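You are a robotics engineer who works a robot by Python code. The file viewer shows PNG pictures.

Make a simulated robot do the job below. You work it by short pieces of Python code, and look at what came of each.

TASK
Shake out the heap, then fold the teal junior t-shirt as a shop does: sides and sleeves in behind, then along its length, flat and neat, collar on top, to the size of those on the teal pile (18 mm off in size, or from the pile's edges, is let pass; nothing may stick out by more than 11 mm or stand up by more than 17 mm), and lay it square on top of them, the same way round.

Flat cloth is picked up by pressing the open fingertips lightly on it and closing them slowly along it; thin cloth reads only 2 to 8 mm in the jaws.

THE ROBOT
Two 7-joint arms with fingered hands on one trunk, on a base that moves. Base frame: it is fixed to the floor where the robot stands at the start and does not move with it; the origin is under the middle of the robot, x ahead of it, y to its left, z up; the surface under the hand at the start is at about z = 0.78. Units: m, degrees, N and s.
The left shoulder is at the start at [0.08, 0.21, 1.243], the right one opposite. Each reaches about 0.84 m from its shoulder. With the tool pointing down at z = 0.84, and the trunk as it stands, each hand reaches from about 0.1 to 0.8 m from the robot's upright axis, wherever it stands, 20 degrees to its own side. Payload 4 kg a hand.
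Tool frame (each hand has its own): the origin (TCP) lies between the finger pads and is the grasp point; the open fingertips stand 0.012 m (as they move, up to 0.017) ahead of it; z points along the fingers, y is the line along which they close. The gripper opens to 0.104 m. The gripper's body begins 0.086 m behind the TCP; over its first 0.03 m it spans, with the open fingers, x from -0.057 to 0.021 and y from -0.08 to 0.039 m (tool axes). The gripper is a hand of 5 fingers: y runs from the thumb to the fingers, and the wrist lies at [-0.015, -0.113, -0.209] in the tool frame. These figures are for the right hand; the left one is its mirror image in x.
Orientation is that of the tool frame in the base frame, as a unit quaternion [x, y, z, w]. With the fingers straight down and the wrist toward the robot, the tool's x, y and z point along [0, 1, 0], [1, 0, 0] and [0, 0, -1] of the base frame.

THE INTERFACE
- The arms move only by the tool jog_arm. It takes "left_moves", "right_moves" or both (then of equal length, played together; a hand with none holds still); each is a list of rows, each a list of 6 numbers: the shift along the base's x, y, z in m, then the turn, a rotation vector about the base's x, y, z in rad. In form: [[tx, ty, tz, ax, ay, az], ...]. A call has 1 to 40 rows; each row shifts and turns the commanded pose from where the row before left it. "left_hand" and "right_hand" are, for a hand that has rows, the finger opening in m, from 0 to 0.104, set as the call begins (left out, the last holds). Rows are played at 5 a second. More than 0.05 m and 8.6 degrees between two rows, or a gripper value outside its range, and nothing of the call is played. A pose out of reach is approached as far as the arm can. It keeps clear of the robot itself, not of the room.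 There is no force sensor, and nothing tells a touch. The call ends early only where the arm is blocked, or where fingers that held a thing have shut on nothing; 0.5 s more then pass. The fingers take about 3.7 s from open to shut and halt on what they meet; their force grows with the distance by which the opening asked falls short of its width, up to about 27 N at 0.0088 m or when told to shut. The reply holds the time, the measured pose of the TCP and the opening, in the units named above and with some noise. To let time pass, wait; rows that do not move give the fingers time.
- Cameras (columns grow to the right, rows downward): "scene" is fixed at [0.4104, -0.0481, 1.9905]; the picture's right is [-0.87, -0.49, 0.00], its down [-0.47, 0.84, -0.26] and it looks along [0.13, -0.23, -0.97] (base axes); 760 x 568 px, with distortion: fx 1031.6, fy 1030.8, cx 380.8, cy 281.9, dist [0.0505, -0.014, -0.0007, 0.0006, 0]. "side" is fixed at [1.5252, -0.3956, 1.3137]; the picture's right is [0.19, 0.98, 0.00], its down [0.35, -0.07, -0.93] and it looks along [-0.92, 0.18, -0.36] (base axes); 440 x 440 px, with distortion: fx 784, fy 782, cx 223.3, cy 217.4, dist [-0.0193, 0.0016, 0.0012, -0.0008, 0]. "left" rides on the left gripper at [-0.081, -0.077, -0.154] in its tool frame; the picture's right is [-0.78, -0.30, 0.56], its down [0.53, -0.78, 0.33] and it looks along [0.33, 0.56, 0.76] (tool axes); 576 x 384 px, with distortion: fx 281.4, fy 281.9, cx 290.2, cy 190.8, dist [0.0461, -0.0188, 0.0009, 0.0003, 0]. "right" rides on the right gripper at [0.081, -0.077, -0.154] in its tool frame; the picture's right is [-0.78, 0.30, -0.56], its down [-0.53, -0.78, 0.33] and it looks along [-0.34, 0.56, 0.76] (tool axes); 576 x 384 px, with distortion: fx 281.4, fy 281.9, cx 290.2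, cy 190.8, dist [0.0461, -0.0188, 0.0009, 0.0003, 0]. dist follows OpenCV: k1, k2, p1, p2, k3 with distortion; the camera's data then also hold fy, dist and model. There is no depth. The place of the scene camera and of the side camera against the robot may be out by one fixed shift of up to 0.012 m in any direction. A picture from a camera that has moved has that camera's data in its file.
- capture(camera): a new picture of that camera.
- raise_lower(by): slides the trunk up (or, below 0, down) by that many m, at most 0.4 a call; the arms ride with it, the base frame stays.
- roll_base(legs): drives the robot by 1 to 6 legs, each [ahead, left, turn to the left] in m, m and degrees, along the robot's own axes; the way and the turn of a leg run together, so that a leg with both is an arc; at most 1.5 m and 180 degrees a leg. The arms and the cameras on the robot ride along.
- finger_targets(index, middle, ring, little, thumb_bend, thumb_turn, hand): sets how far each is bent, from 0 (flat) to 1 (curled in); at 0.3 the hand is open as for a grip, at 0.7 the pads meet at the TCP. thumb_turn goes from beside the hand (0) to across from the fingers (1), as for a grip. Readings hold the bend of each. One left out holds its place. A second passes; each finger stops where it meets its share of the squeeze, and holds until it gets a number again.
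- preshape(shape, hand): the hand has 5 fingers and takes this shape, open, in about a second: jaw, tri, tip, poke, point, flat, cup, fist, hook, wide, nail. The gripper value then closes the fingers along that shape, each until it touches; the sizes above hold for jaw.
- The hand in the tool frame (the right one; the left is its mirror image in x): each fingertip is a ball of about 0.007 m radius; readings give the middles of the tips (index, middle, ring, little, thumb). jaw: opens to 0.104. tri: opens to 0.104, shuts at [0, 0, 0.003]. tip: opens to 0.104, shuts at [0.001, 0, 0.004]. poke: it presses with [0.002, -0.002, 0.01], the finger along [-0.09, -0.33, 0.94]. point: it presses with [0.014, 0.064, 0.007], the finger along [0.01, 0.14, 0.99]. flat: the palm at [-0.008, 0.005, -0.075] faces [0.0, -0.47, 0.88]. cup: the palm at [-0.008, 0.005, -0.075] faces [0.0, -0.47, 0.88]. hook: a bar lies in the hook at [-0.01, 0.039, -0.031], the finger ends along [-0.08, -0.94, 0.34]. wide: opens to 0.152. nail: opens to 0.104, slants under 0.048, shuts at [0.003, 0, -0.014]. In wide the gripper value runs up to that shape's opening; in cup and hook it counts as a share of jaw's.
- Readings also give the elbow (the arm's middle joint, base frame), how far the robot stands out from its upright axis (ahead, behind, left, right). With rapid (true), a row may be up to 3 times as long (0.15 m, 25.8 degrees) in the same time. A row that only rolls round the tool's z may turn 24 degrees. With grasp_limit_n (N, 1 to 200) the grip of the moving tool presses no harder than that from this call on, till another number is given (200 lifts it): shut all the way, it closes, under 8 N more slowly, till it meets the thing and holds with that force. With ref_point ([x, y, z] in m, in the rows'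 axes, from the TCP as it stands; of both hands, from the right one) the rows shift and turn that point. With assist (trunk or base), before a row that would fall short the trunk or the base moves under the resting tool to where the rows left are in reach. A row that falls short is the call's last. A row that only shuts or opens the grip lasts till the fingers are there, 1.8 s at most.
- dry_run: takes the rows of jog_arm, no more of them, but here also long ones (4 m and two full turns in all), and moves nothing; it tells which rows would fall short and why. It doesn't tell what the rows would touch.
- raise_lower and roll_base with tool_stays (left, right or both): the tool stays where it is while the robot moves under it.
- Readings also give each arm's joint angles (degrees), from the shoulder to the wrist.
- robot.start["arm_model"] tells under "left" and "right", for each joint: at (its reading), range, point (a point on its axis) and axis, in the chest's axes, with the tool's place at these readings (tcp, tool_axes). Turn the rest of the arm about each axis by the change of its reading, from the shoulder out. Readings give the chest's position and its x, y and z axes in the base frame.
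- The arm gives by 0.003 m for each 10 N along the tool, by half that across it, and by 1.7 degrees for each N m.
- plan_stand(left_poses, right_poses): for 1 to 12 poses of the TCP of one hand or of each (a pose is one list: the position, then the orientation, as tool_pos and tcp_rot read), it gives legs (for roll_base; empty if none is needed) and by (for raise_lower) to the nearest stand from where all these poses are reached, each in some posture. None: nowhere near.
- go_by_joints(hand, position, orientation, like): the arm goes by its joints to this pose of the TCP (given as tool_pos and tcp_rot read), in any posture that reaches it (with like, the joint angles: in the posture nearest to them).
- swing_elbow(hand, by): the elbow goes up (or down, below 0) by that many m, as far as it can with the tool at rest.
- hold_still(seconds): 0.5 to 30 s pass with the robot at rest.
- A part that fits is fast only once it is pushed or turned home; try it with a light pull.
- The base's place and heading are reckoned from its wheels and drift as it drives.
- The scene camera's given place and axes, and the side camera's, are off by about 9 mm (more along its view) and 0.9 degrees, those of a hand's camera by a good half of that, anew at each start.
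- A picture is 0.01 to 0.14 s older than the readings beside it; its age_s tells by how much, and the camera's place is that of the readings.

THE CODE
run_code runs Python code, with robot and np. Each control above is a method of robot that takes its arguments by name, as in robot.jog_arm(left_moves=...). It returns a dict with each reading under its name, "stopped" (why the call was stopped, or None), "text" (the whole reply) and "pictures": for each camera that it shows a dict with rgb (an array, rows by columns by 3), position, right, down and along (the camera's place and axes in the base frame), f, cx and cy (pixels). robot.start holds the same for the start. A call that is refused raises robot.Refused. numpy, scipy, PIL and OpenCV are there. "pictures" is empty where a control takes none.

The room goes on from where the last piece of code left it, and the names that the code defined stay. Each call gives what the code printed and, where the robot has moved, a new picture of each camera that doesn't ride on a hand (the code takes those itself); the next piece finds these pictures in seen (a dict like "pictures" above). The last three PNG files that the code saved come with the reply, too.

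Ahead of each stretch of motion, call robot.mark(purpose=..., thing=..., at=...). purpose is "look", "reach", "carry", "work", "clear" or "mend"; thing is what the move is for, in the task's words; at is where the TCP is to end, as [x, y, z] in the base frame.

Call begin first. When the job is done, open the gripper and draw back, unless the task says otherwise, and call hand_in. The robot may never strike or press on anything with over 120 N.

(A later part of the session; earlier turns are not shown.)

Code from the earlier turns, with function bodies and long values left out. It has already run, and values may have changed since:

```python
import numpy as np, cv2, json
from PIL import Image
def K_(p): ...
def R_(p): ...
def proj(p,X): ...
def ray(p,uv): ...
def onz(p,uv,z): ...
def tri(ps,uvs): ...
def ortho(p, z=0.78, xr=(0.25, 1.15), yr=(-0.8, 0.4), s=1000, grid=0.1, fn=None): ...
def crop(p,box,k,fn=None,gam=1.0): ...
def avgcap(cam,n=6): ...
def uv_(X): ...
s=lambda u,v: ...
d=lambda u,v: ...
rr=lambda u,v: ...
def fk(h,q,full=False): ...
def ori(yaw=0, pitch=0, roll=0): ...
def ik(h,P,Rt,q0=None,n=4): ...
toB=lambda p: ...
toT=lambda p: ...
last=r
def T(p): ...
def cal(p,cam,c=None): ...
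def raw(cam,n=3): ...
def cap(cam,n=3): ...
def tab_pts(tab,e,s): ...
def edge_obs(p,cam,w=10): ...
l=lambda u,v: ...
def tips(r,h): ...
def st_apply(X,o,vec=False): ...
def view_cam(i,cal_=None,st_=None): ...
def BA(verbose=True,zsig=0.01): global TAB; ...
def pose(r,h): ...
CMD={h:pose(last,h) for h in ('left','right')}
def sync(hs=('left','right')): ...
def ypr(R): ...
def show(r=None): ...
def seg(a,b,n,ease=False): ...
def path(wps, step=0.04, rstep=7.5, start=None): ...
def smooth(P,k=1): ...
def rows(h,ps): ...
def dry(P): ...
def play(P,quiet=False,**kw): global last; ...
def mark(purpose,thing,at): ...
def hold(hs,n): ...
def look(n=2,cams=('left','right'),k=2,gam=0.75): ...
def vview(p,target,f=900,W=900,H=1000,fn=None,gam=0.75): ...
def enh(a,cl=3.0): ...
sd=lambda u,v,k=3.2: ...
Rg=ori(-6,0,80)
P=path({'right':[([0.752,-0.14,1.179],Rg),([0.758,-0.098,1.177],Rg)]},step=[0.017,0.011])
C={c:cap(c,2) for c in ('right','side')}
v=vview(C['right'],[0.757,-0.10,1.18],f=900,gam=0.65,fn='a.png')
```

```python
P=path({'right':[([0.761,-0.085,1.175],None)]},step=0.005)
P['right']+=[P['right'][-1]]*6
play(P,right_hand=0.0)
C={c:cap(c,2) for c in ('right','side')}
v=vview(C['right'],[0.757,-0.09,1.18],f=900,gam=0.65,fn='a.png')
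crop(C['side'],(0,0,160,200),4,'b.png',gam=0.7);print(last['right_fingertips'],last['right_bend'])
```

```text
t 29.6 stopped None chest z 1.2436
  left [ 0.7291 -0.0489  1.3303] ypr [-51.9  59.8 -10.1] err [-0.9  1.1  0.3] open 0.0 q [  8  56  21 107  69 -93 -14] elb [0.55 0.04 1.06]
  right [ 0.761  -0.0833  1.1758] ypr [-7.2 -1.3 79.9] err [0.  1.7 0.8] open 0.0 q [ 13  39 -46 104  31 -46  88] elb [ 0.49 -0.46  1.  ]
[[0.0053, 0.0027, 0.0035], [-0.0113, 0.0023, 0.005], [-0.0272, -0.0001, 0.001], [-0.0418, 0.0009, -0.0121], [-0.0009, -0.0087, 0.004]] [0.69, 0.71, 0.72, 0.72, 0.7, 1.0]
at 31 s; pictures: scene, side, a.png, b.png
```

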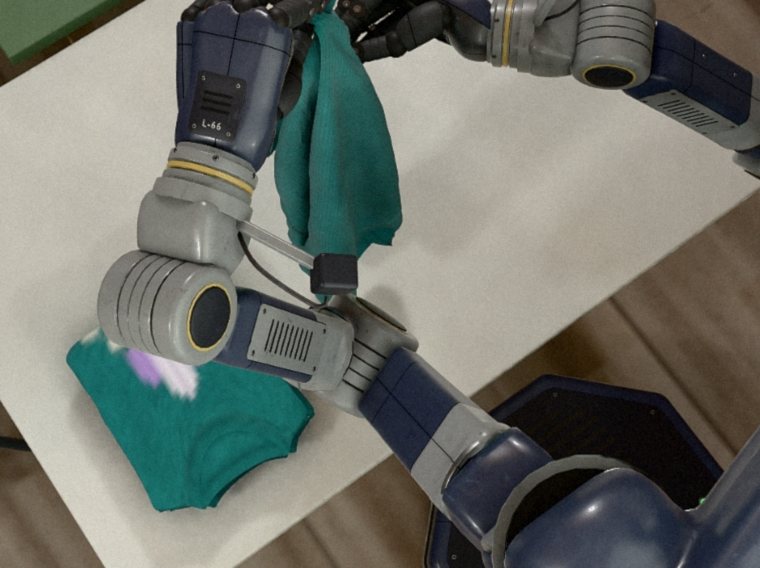

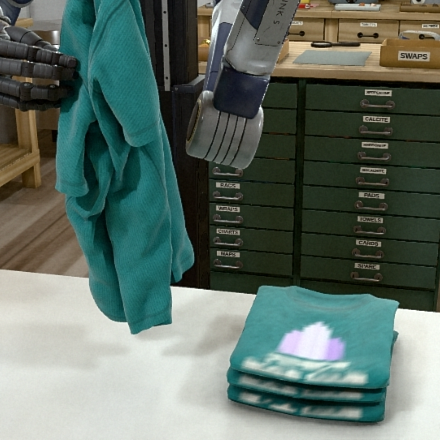

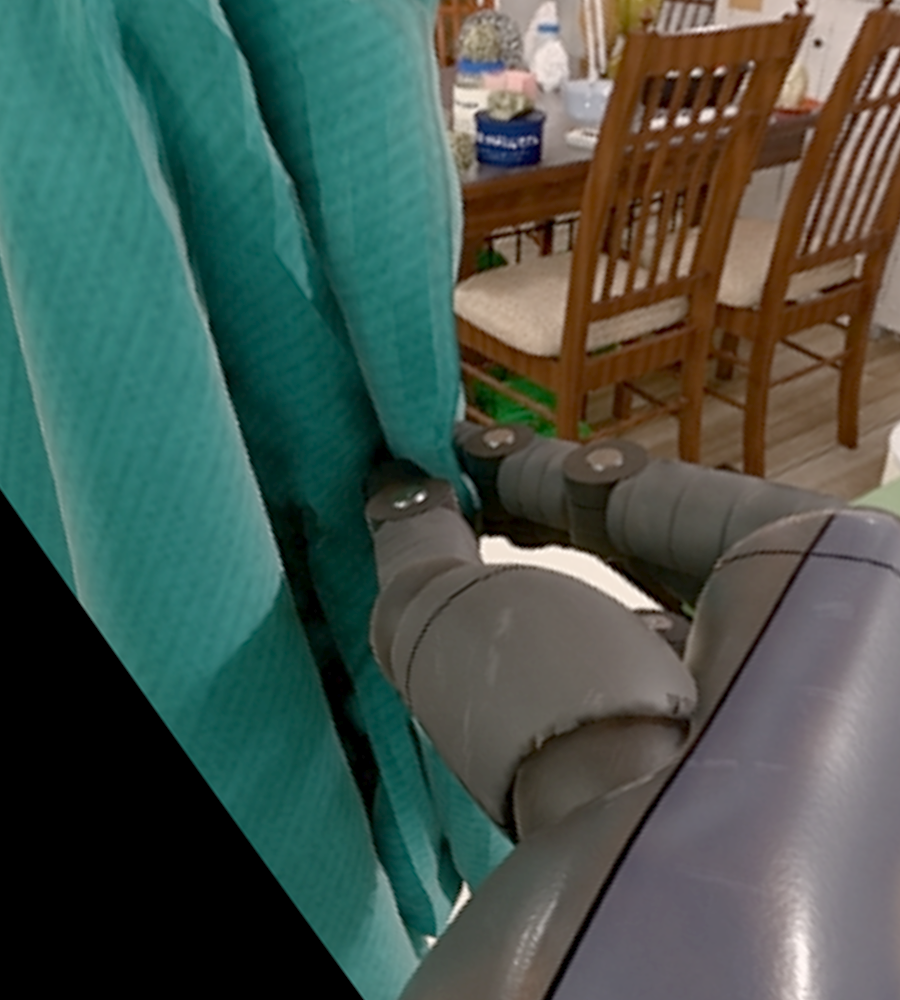

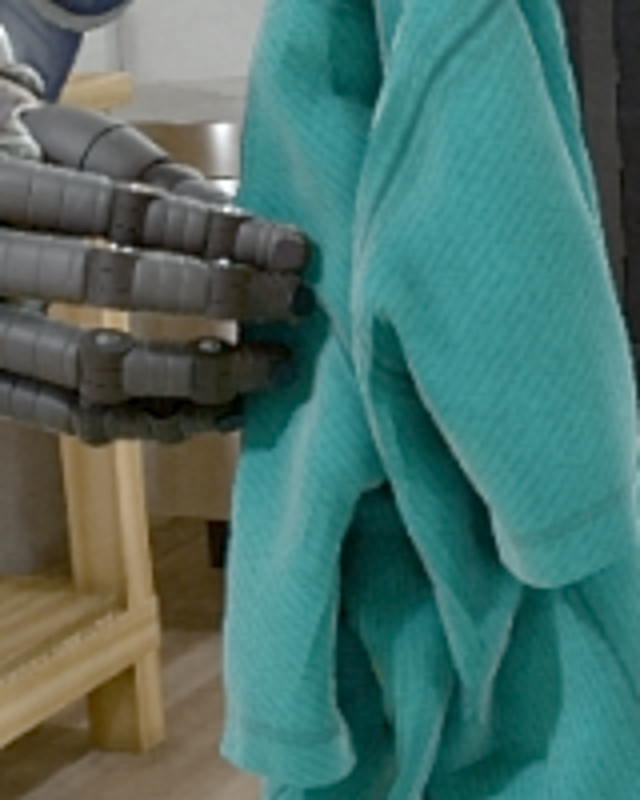

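```python
mark('work','spread the teal t-shirt by its shoulders',[0.74,-0.16,1.38])
P=smooth(path({'left':[([0.73,-0.035,1.33],ori(-45,55,-15)),([0.73,-0.025,1.32],ori(-35,45,-25)),([0.73,-0.03,1.305],ori(-25,35,-35))],
               'right':[([0.75,-0.135,1.225],ori(-3,8,72)),([0.74,-0.17,1.30],ori(0,20,58)),([0.74,-0.16,1.38],ori(5,35,45))]},step=0.025,rstep=6))
play(P)
C=look(2,('left','right'))
```

```text
t 33.5 stopped None chest z 1.2439
  left [ 0.7296 -0.0289  1.3052] ypr [-24.7  34.9 -35. ] err [-0.4  1.1  0.2] open 0.0 q [  18   62    6  110   54 -104   26] elb [0.55 0.09 1.09]
  right [ 0.7395 -0.158   1.3812] ypr [ 5.  34.8 45. ] err [-0.5  2.   1.2] open 0.0 q [  8  91 -41 106  29 -98  91] elb [ 0.61 -0.46  1.24]
at 36 s; pictures: scene, side, a.png, b.png
```

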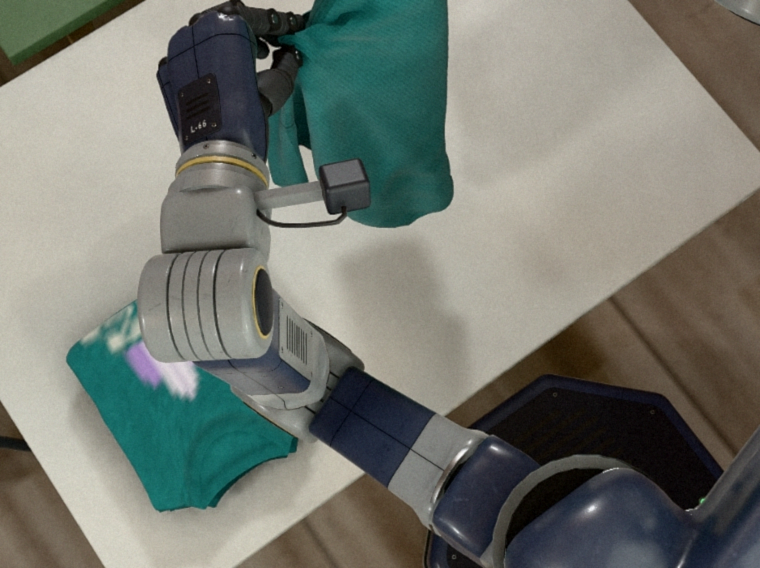

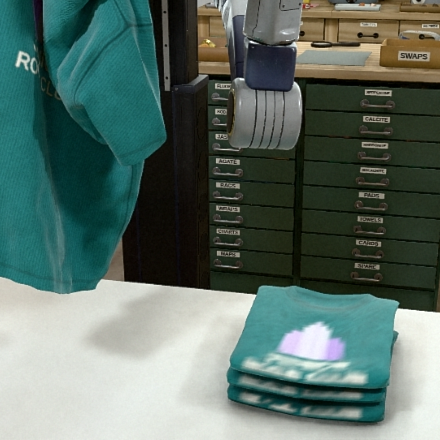

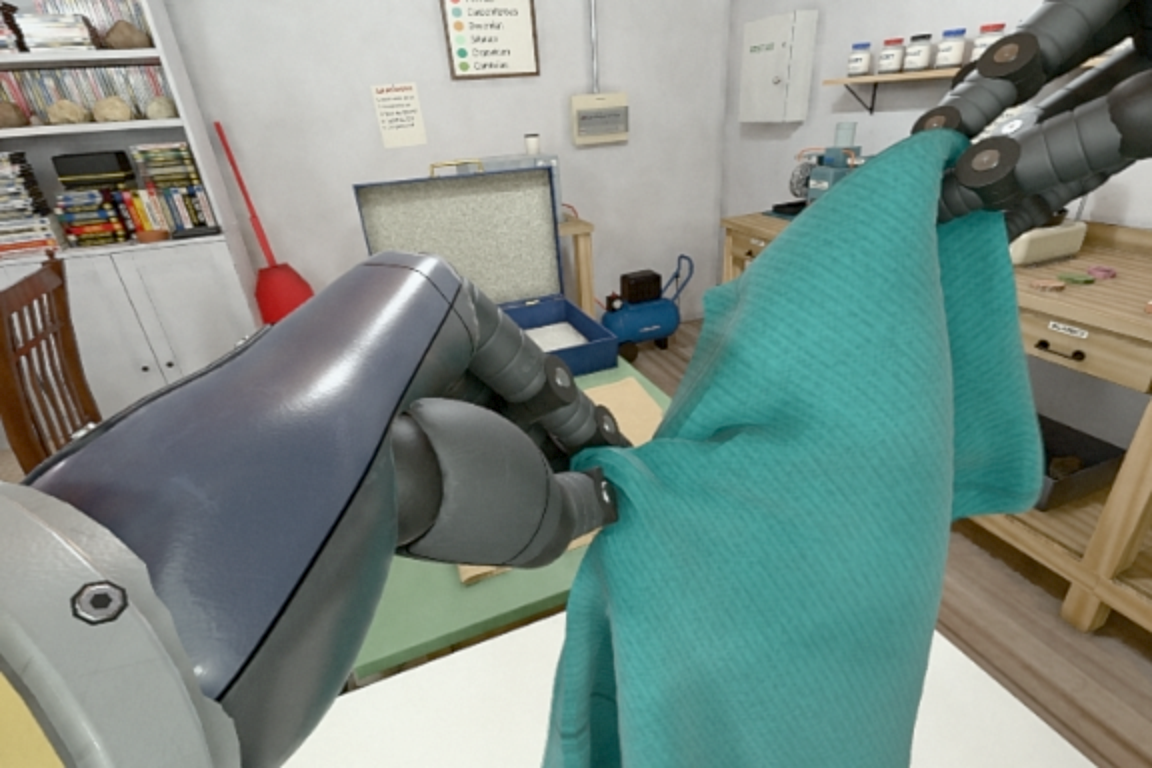

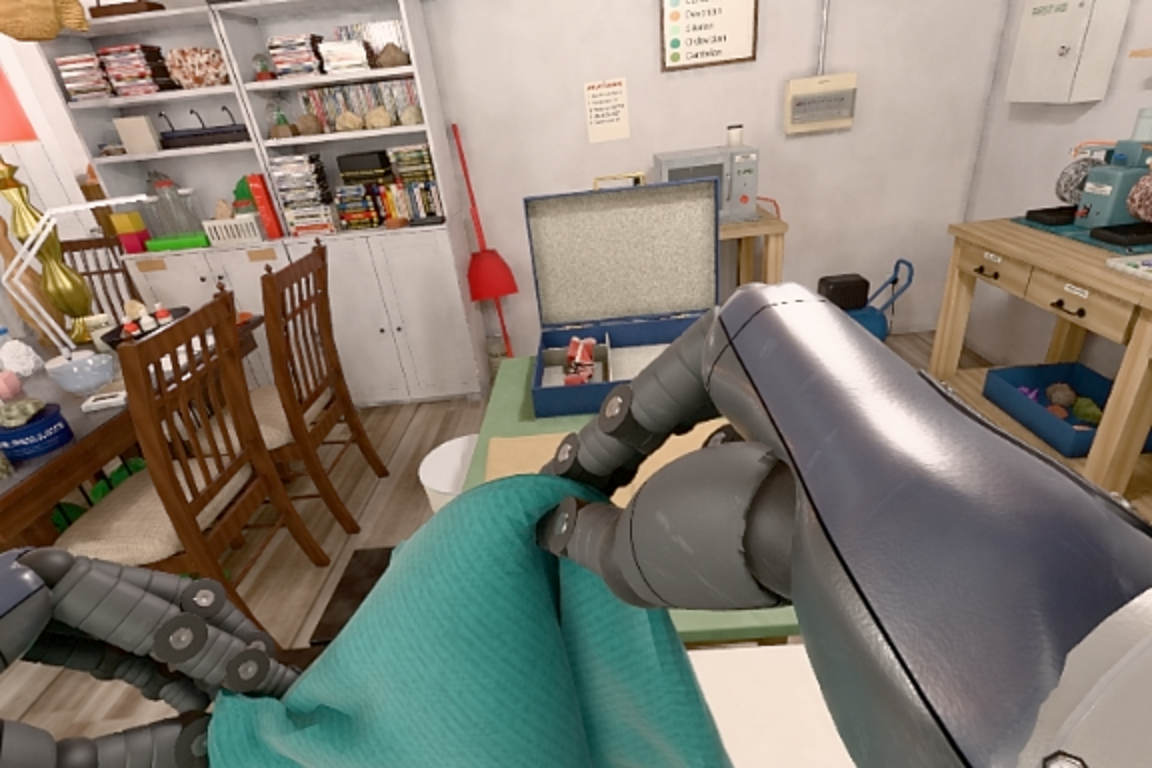

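```python
mark('reach','left shoulder of the teal t-shirt',[0.76,-0.10,1.12])
P=path({'left':[([0.70,0.03,1.33],ori(-15,20,-50)),([0.73,0.03,1.17],ori(0,0,-80))],'right':[([0.74,-0.15,1.385],None),([0.74,-0.12,1.40],None)]},step=[0.02,0.025],rstep=6)
H=hold(['left','right'],5)
P=smooth({h:H[h]+P[h] for h in P})
play(P,left_hand=0.06)
C=look(2,('left','right'))
```

```text
t 42.0 stopped None chest z 1.2436
  left [0.7286 0.0316 1.1691] ypr [  1.   -1.3 -80.1] err [-1.4  1.6 -0.9] open 0.059 q [ 39  36  -3  93  85 -94  33] elb [0.43 0.11 0.99]
  right [ 0.7395 -0.1183  1.401 ] ypr [ 5.  34.7 44.9] err [-0.5  1.7  1. ] open 0.0 q [  1  96 -43  98  27 -98  92] elb [ 0.61 -0.43  1.26]
at 42 s; pictures: scene, side, a.png, b.png
```

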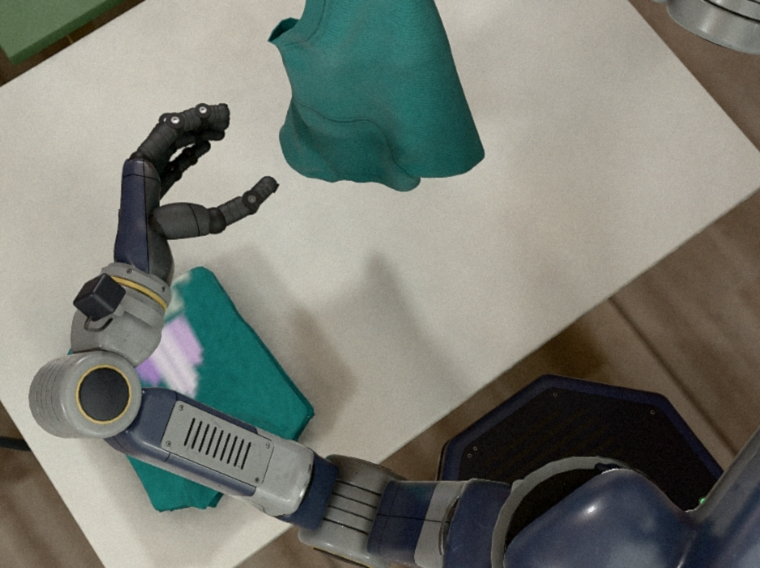

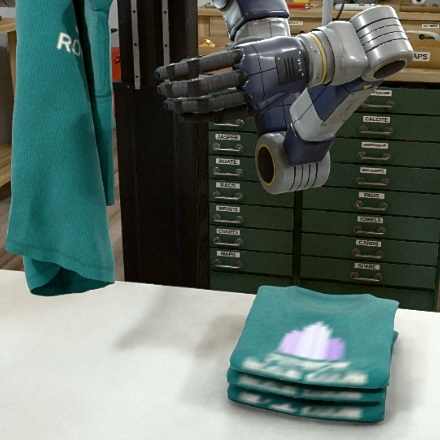

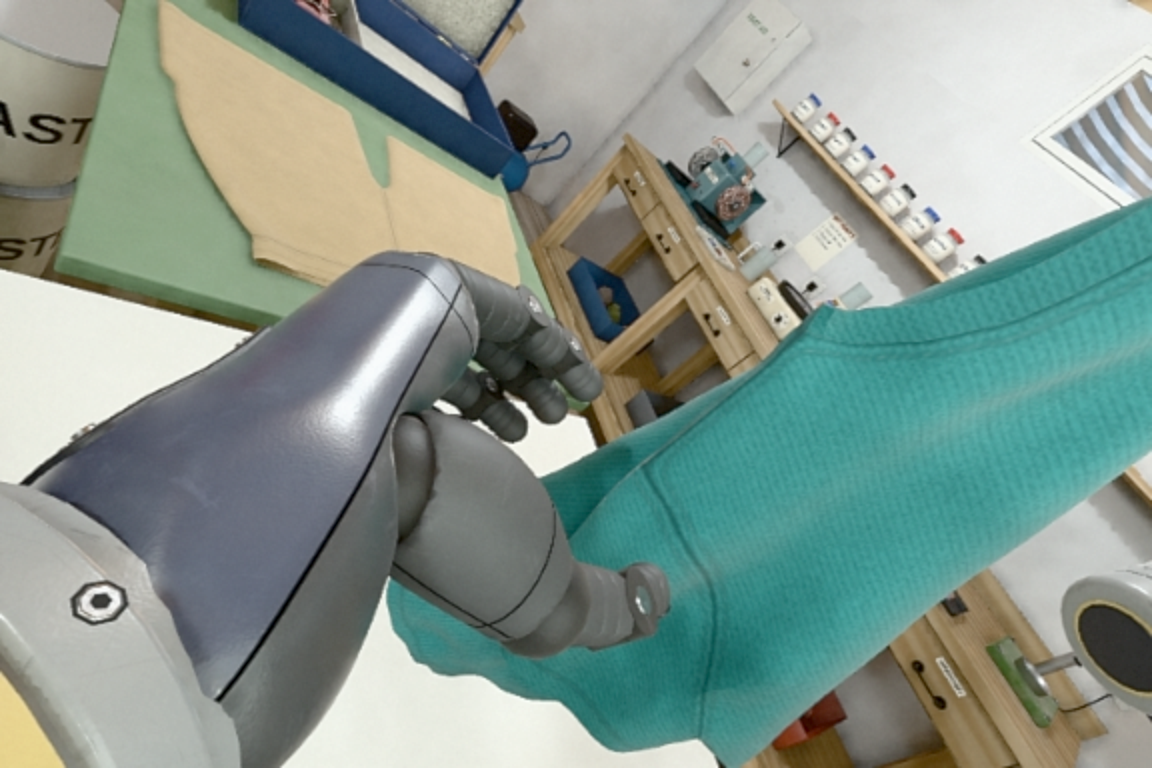

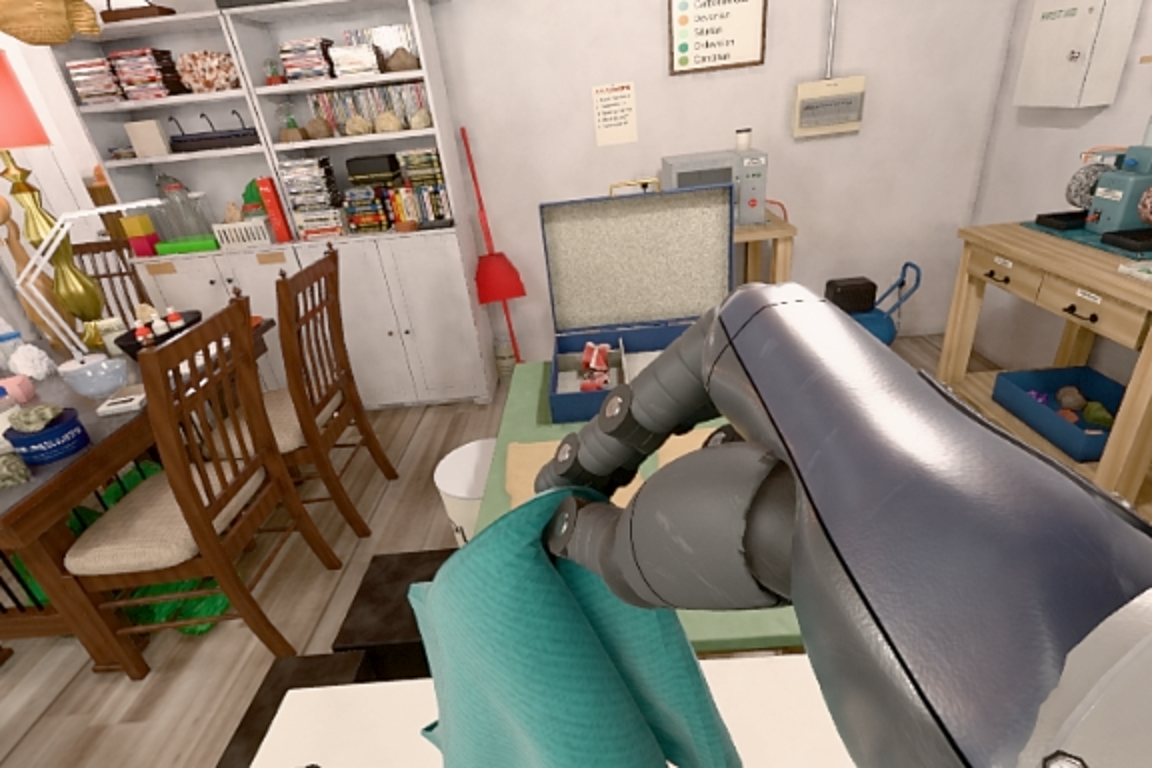

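```python
C={c:cap(c,1) for c in ('left','side','scene')}
v=vview(C['left'],[0.75,-0.07,1.15],f=1000,gam=0.8,fn='a.png')
Image.fromarray(enh(crop(C['side'],(0,0,200,310),3.2,gam=0.7),2)).save('b.png')
Image.fromarray(enh(crop(C['scene'],(250,0,500,200),4,gam=0.7),2)).save('c.png')
```

```text
at 42 s; pictures: a.png, b.png, c.png
```

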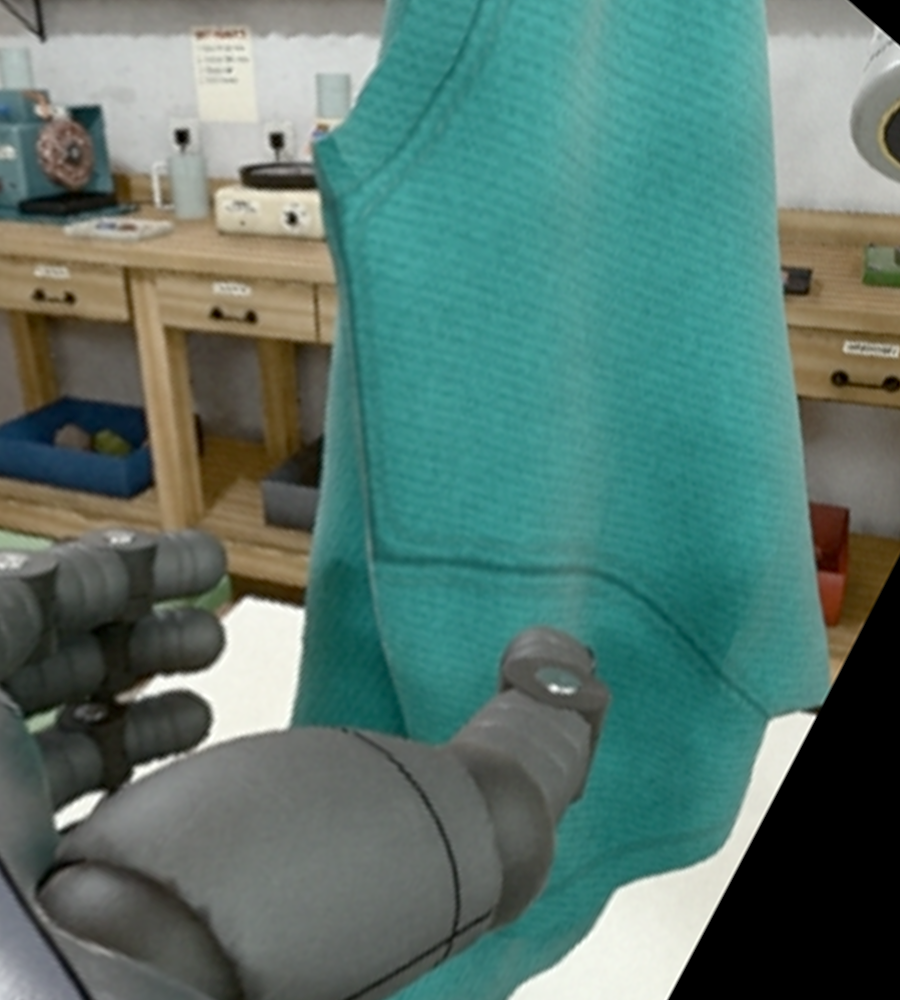

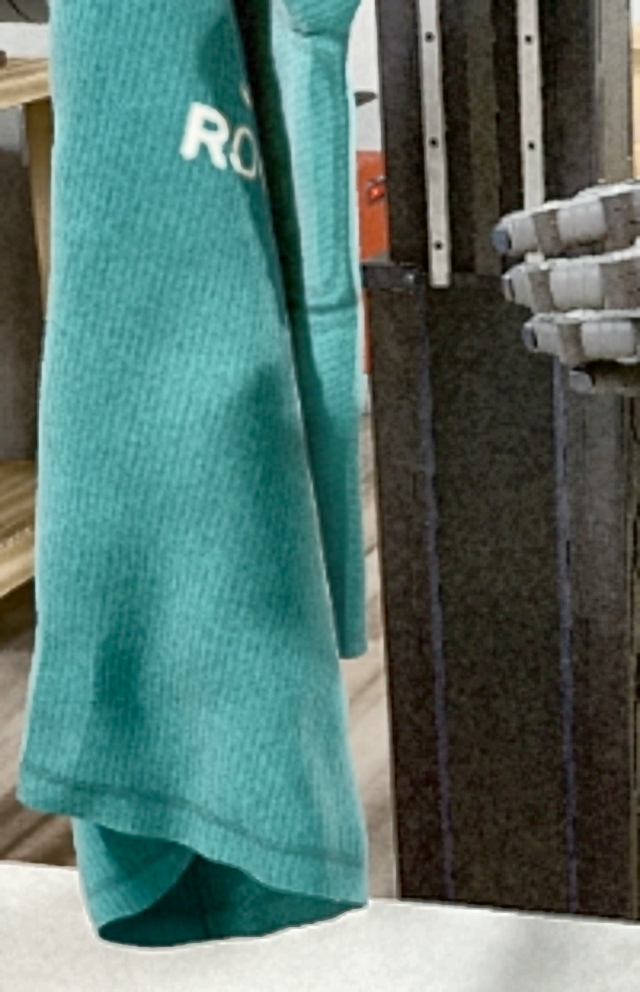

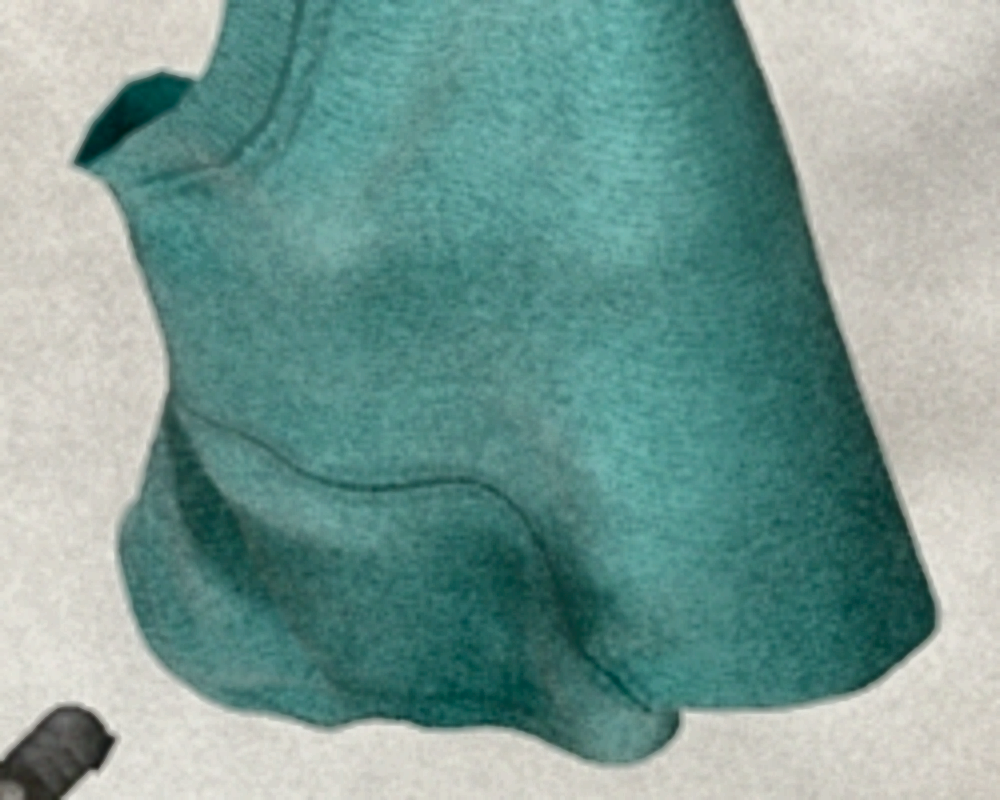

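```python
sc=lambda u,v:(250+u/4-.375,v/4-.375)
print(tri([v,C['side'],C['scene']],[(376,561),sd(356,305),sc(175,405)]))
print(tri([v,C['scene']],[(316,141),sc(76,163)]))
print(tri([v,C['scene']],[(600,573),sc(490,487)]))
print(tri([v,C['scene']],[(768,715),sc(650,707)]))
print(tri([v,C['scene']],[(480,566),sc(330,485)]))
```

```text
(array([ 0.75581151, -0.03817282,  1.14517141]), [0.0024536381776148622, 0.0015634039044415268, 0.0024327271880644863])
(array([ 0.76309121, -0.02887308,  1.24962688]), [0.001650728991891036, 0.0016507289918910647])
(array([ 0.70779511, -0.09027214,  1.1235175 ]), [0.0016589521700798437, 0.0016589521700800074])
(array([ 0.65569574, -0.10101983,  1.07915749]), [0.00011114218193132943, 0.00011114218193124405])
(array([ 0.72924847, -0.0574615 ,  1.1357389 ]), [0.006942846972708593, 0.0069428469727085985])
at 42 s; pictures: none, as the robot has not moved
```

```python
Rg=ori(-15,0,-80)
P=smooth(path({'left':[([0.759,-0.008,1.152],Rg),([0.749,-0.058,1.146],Rg)]},step=[0.015,0.012],rstep=5))
play(P,left_hand=0.048)
C={c:cap(c,1) for c in ('left','side','scene')}
v=vview(C['left'],[0.75,-0.06,1.146],f=900,gam=0.8,fn='a.png')
crop(C['side'],(40,0,200,200),4,'b.png',gam=0.7)
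crop(C['scene'],(200,0,450,200),4,'c.png',gam=0.7)
```

```text
t 44.5 stopped None chest z 1.2436
  left [ 0.7481 -0.0563  1.146 ] ypr [-13.9  -1.2 -80.1] err [-0.9  1.7  0. ] open 0.0483 q [ 28  38  -8  84  87 -92  26] elb [0.46 0.09 1.  ]
  right [ 0.7394 -0.1188  1.4009] ypr [ 5.  34.7 44.9] err [-0.6  1.2  0.9] open 0.0 q [  1  96 -43  98  27 -98  93] elb [ 0.61 -0.43  1.26]
at 46 s; pictures: scene, side, a.png, b.png, c.png
```

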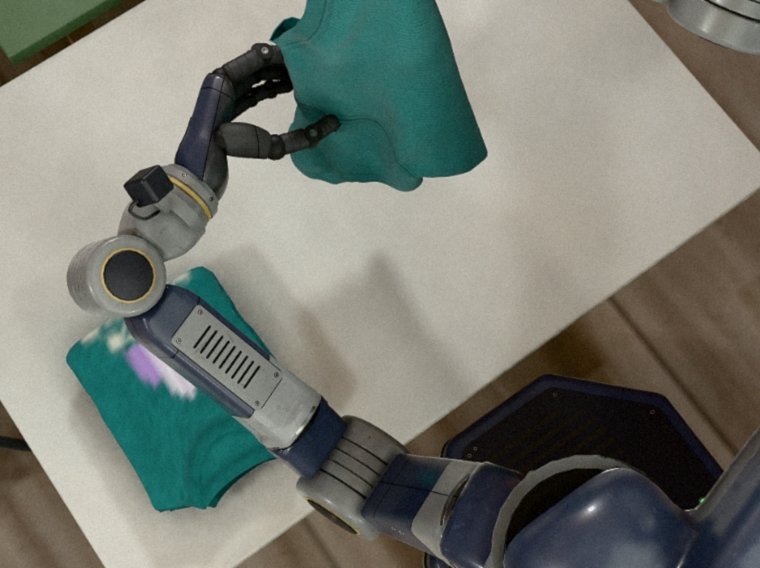

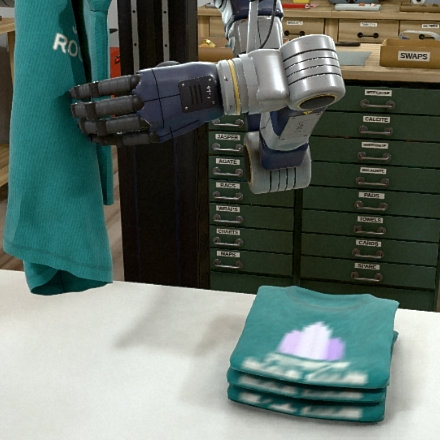

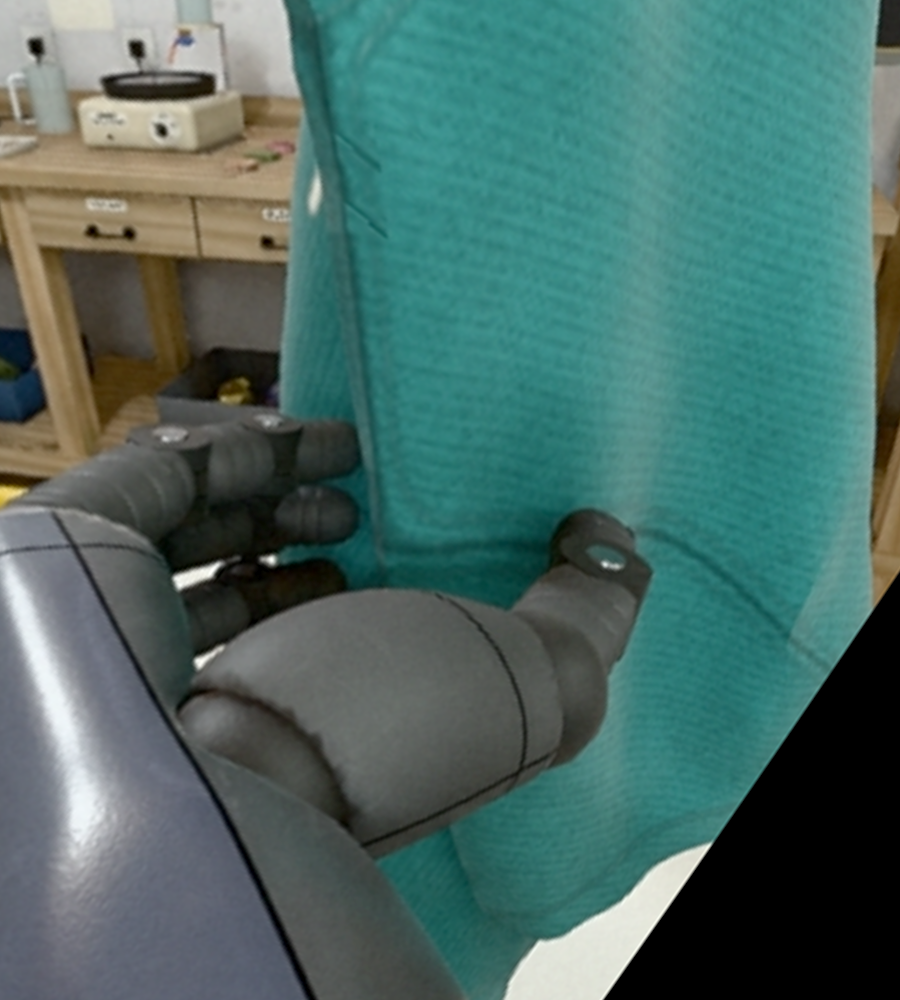

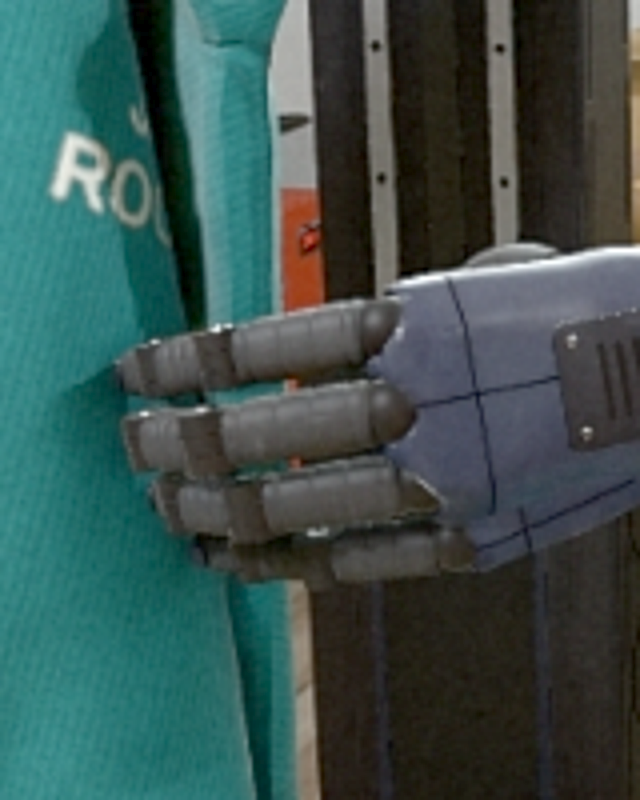

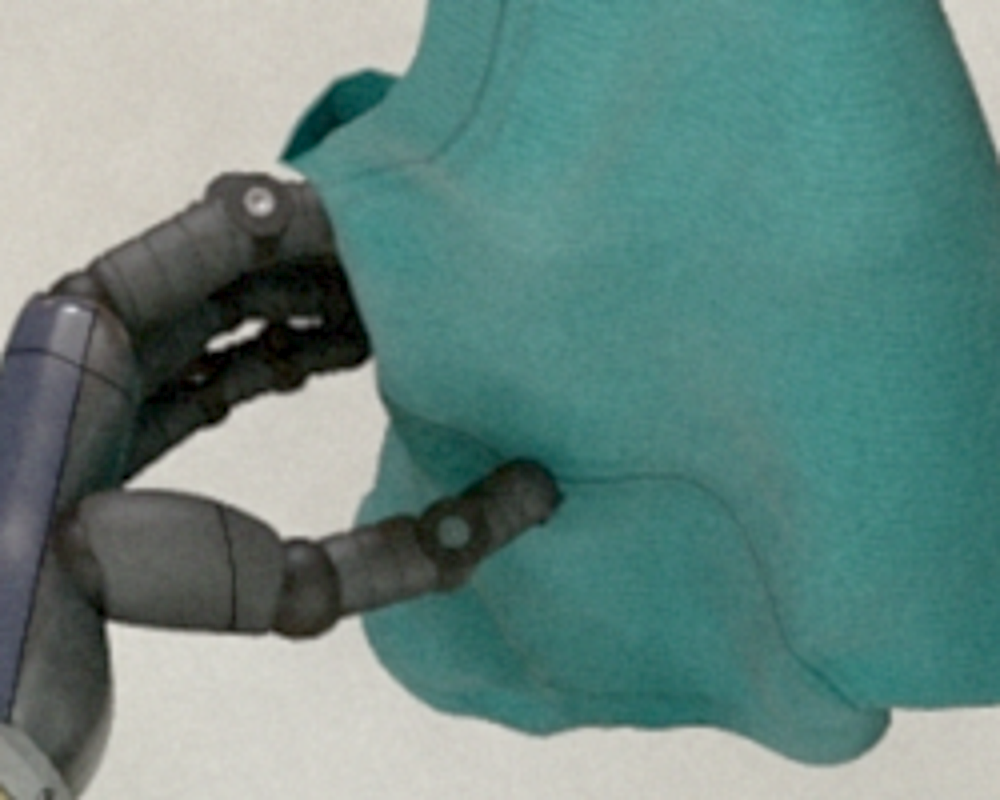

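```python
play(hold(['left'],1),left_hand=0.0,quiet=True)
print(np.linalg.norm(CMD['left'][0]-CMD['right'][0]))
mark('work','spread and shake the teal t-shirt',[0.72,-0.08,1.33])
wl=[];wr=[]
a0=np.arctan2(1.401-1.146,0.062);c0=(CMD['left'][0]+CMD['right'][0])/2;c1=np.array([0.72,-0.21,1.33])
Rl1=ori(0,20,-35);Rr1=ori(0,20,35);n=14
sl=seg(CMD['left'],(c1,Rl1),n,True);sr=seg(CMD['right'],(c1,Rr1),n,True)
for i in range(n):
    t=(i+1)/n;t=0.5*t+0.25*(1-np.cos(np.pi*t));a=a0*(1-t);c=c0+(c1-c0)*t;dv=0.129*np.array([0.035*(1-t),np.cos(a),-np.sin(a)])
    wl.append((c+dv,sl[i][1]));wr.append((c-dv,sr[i][1]))
play({'left':wl,'right':wr})
C=look(2,('left','right'))
```

```text
0.2616123085789352
t 52.7 stopped None chest z 1.2427
  left [ 0.7192 -0.0803  1.3302] ypr [ -0.1  19.9 -35.2] err [-0.8  0.7  0.2] open 0.0 q [  34   85  -28  110   59 -101   69] elb [0.55 0.19 1.2 ]
  right [ 0.7195 -0.3376  1.3302] ypr [-0.2 19.9 34.8] err [-0.5  1.4  0.2] open 0.0 q [  39   85  -27  111   62 -100   68] elb [ 0.54 -0.6   1.2 ]
at 54 s; pictures: scene, side, a.png, b.png
```

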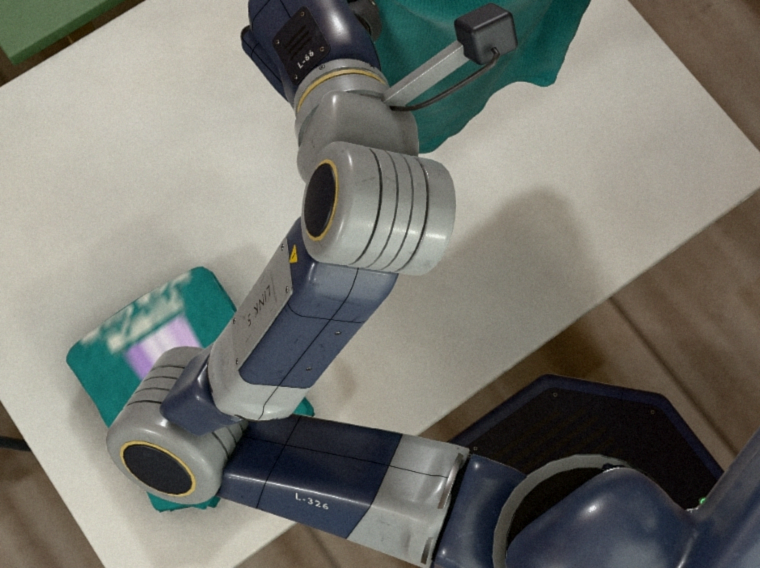

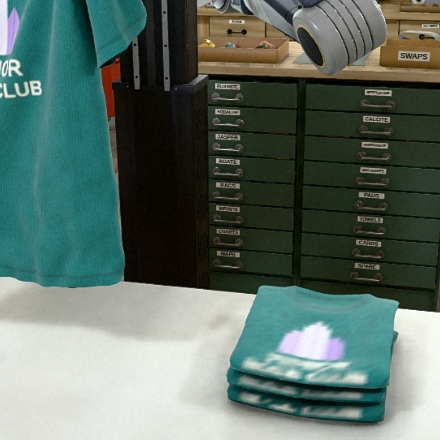

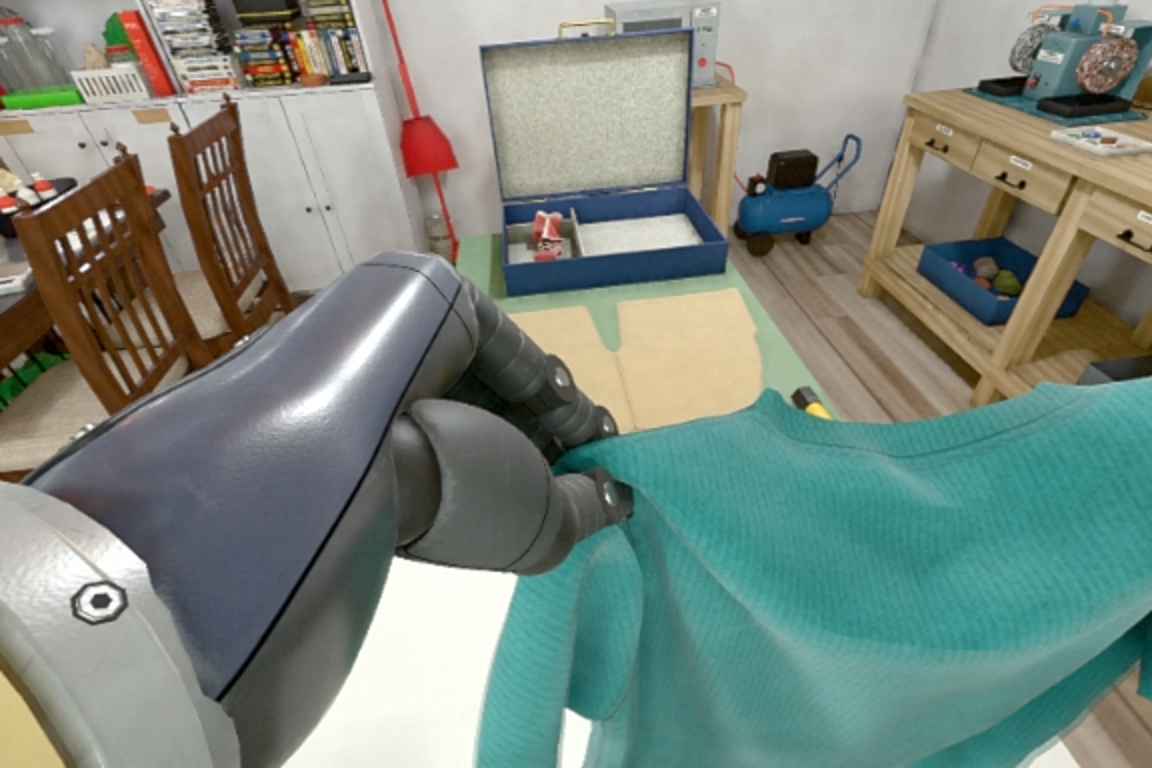

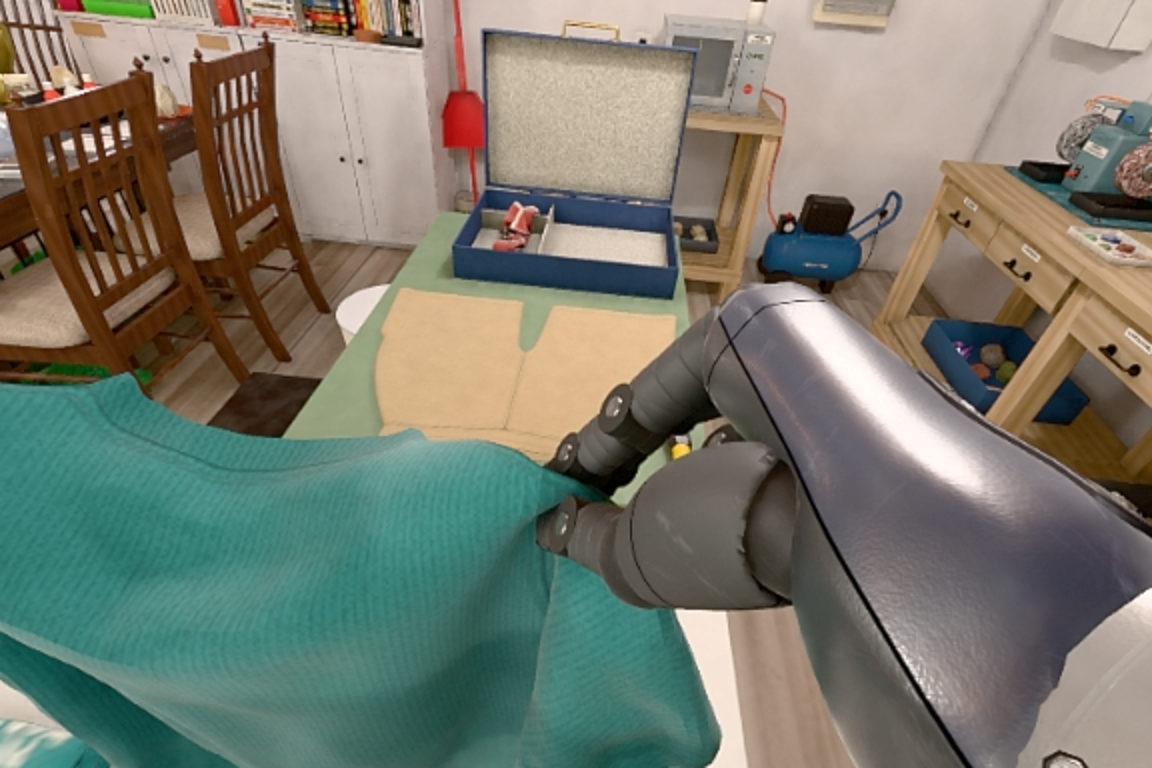

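```python
def onu(p,uv,u):
    d_=ray(p,uv);t=(u-p['position'][0])/d_[:,0];return p['position']+d_*t[:,None]
Dp=cap('side',1);print(onu(Dp,[(60,286),(123,283),(100,68),(146,25)],0.72).round(3))
offs=[(0,0.02,0.002),(0.0,0.05,0.005),(0.02,-0.03,0.005),(0.02,-0.03,0.005),(0,0.06,0.005),(0,0.06,0.005),(0.02,-0.03,0.005),(0.02,-0.03,0.005),(0.01,0.0,0.005),(0,0,0.005)]
P={h:[(CMD[h][0]+[a,sg*w,b],CMD[h][1]) for a,b,w in offs] for h,sg in (('left',1),('right',-1))}
play(P,rapid=True)
C=look(2,('left','right'))
```

```text
[[ 0.72  -0.14   0.883]
 [ 0.72  -0.052  0.898]
 [ 0.72  -0.065  1.169]
 [ 0.72  -0.008  1.219]]
t 57.3 stopped None chest z 1.2429
  left [ 0.7191 -0.0755  1.3297] ypr [ -0.1  19.9 -35.2] err [-0.9  0.5 -0.3] open 0.0 q [ 37  86 -30 111  61 -99  70] elb [0.54 0.2  1.21]
  right [ 0.7195 -0.3425  1.3305] ypr [-0.2 19.8 34.9] err [-0.5  1.5  0.5] open 0.0 q [ 43  86 -29 110  65 -98  68] elb [ 0.53 -0.62  1.21]
at 60 s; pictures: scene, side, a.png, b.png
```

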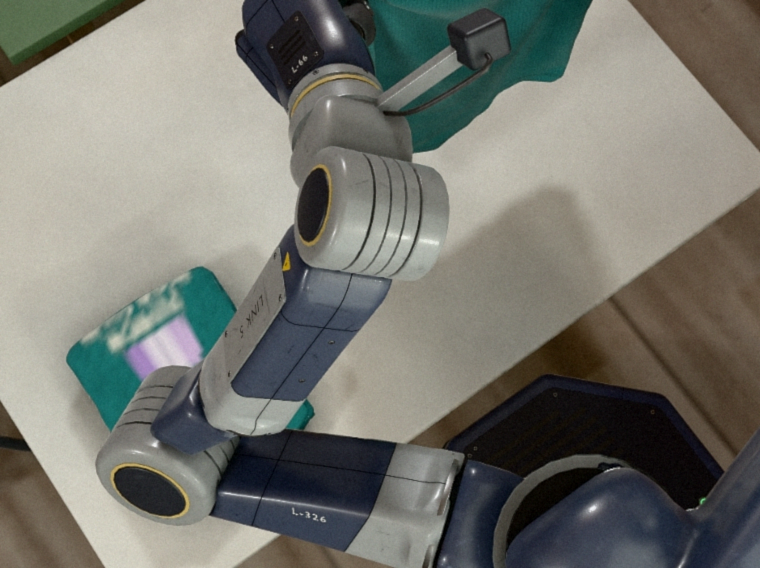

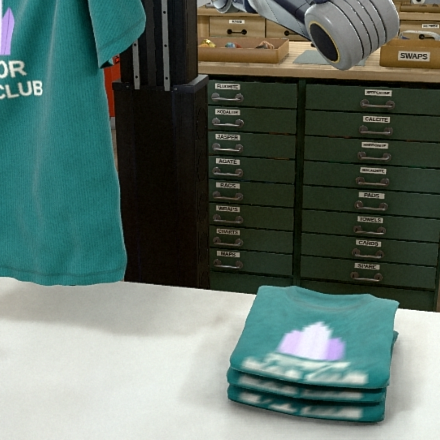

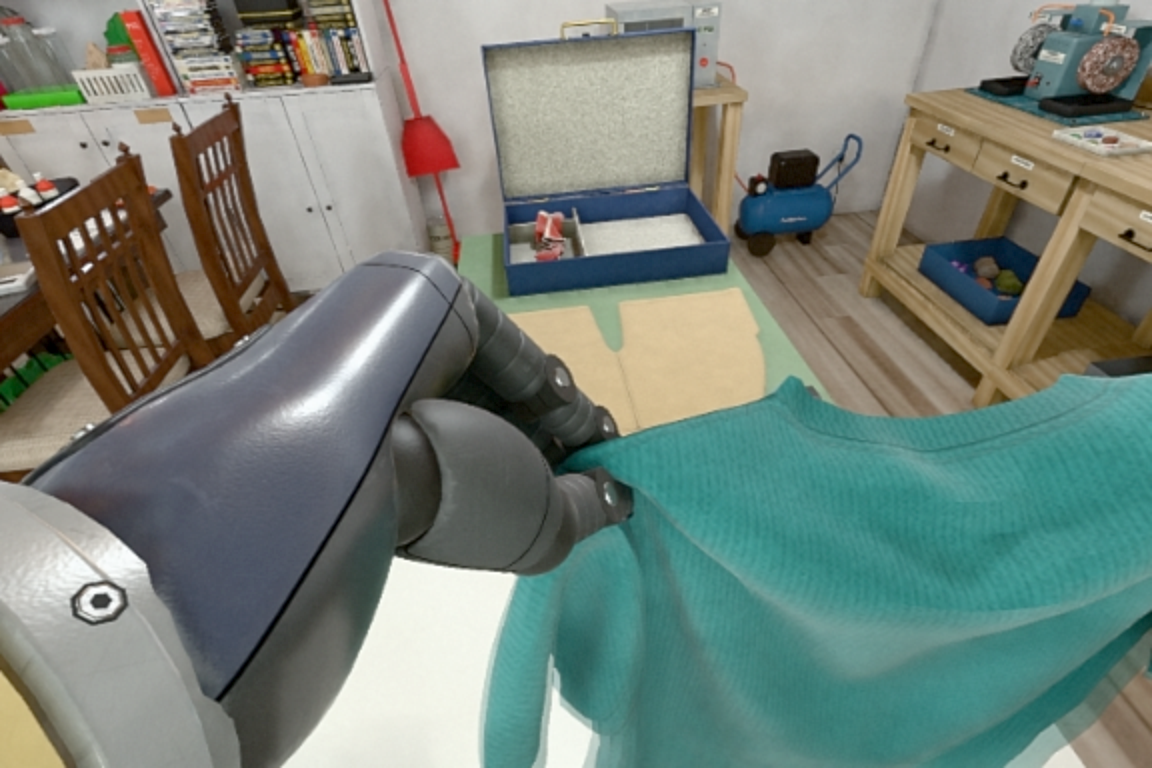

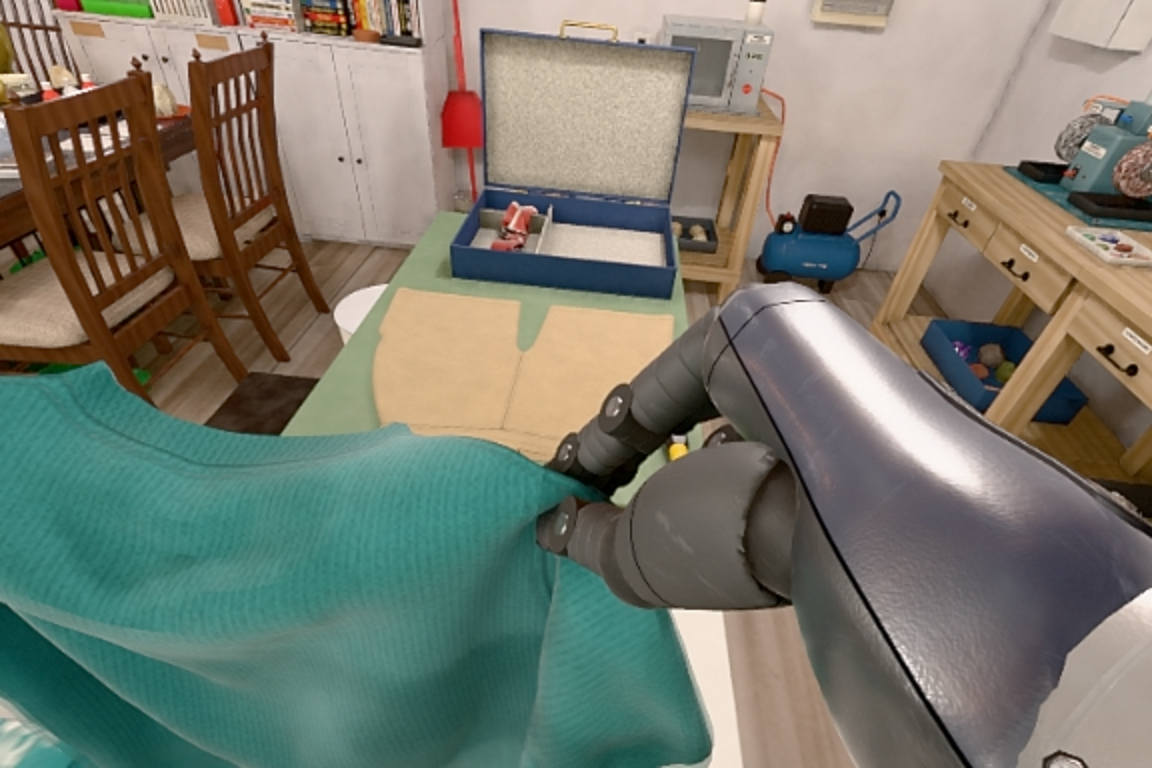

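```python
mark('carry','lay the teal t-shirt face down on the table',[0.895,-0.10,0.80])
last=robot.roll_base(legs=[[-0.28,-0.025,0.0]]);sync();show();print(last['robot x, y, heading'])
C=look(1,('left','right'))
```

```text
t 62.8 stopped None chest z 1.243
  left [ 0.4371 -0.0997  1.3301] ypr [  0.1  20.  -35.2] err [0. 0. 0.] open 0.0 q [ 38  86 -30 111  61 -99  70] elb [0.26 0.18 1.2 ]
  right [ 0.438  -0.3676  1.3308] ypr [-0.1 19.9 34.8] err [0. 0. 0.] open 0.0 q [ 43  86 -29 110  65 -98  68] elb [ 0.25 -0.64  1.21]
[-0.1387, -0.1843, -24.4]
at 65 s; pictures: scene, side, a.png, b.png
```

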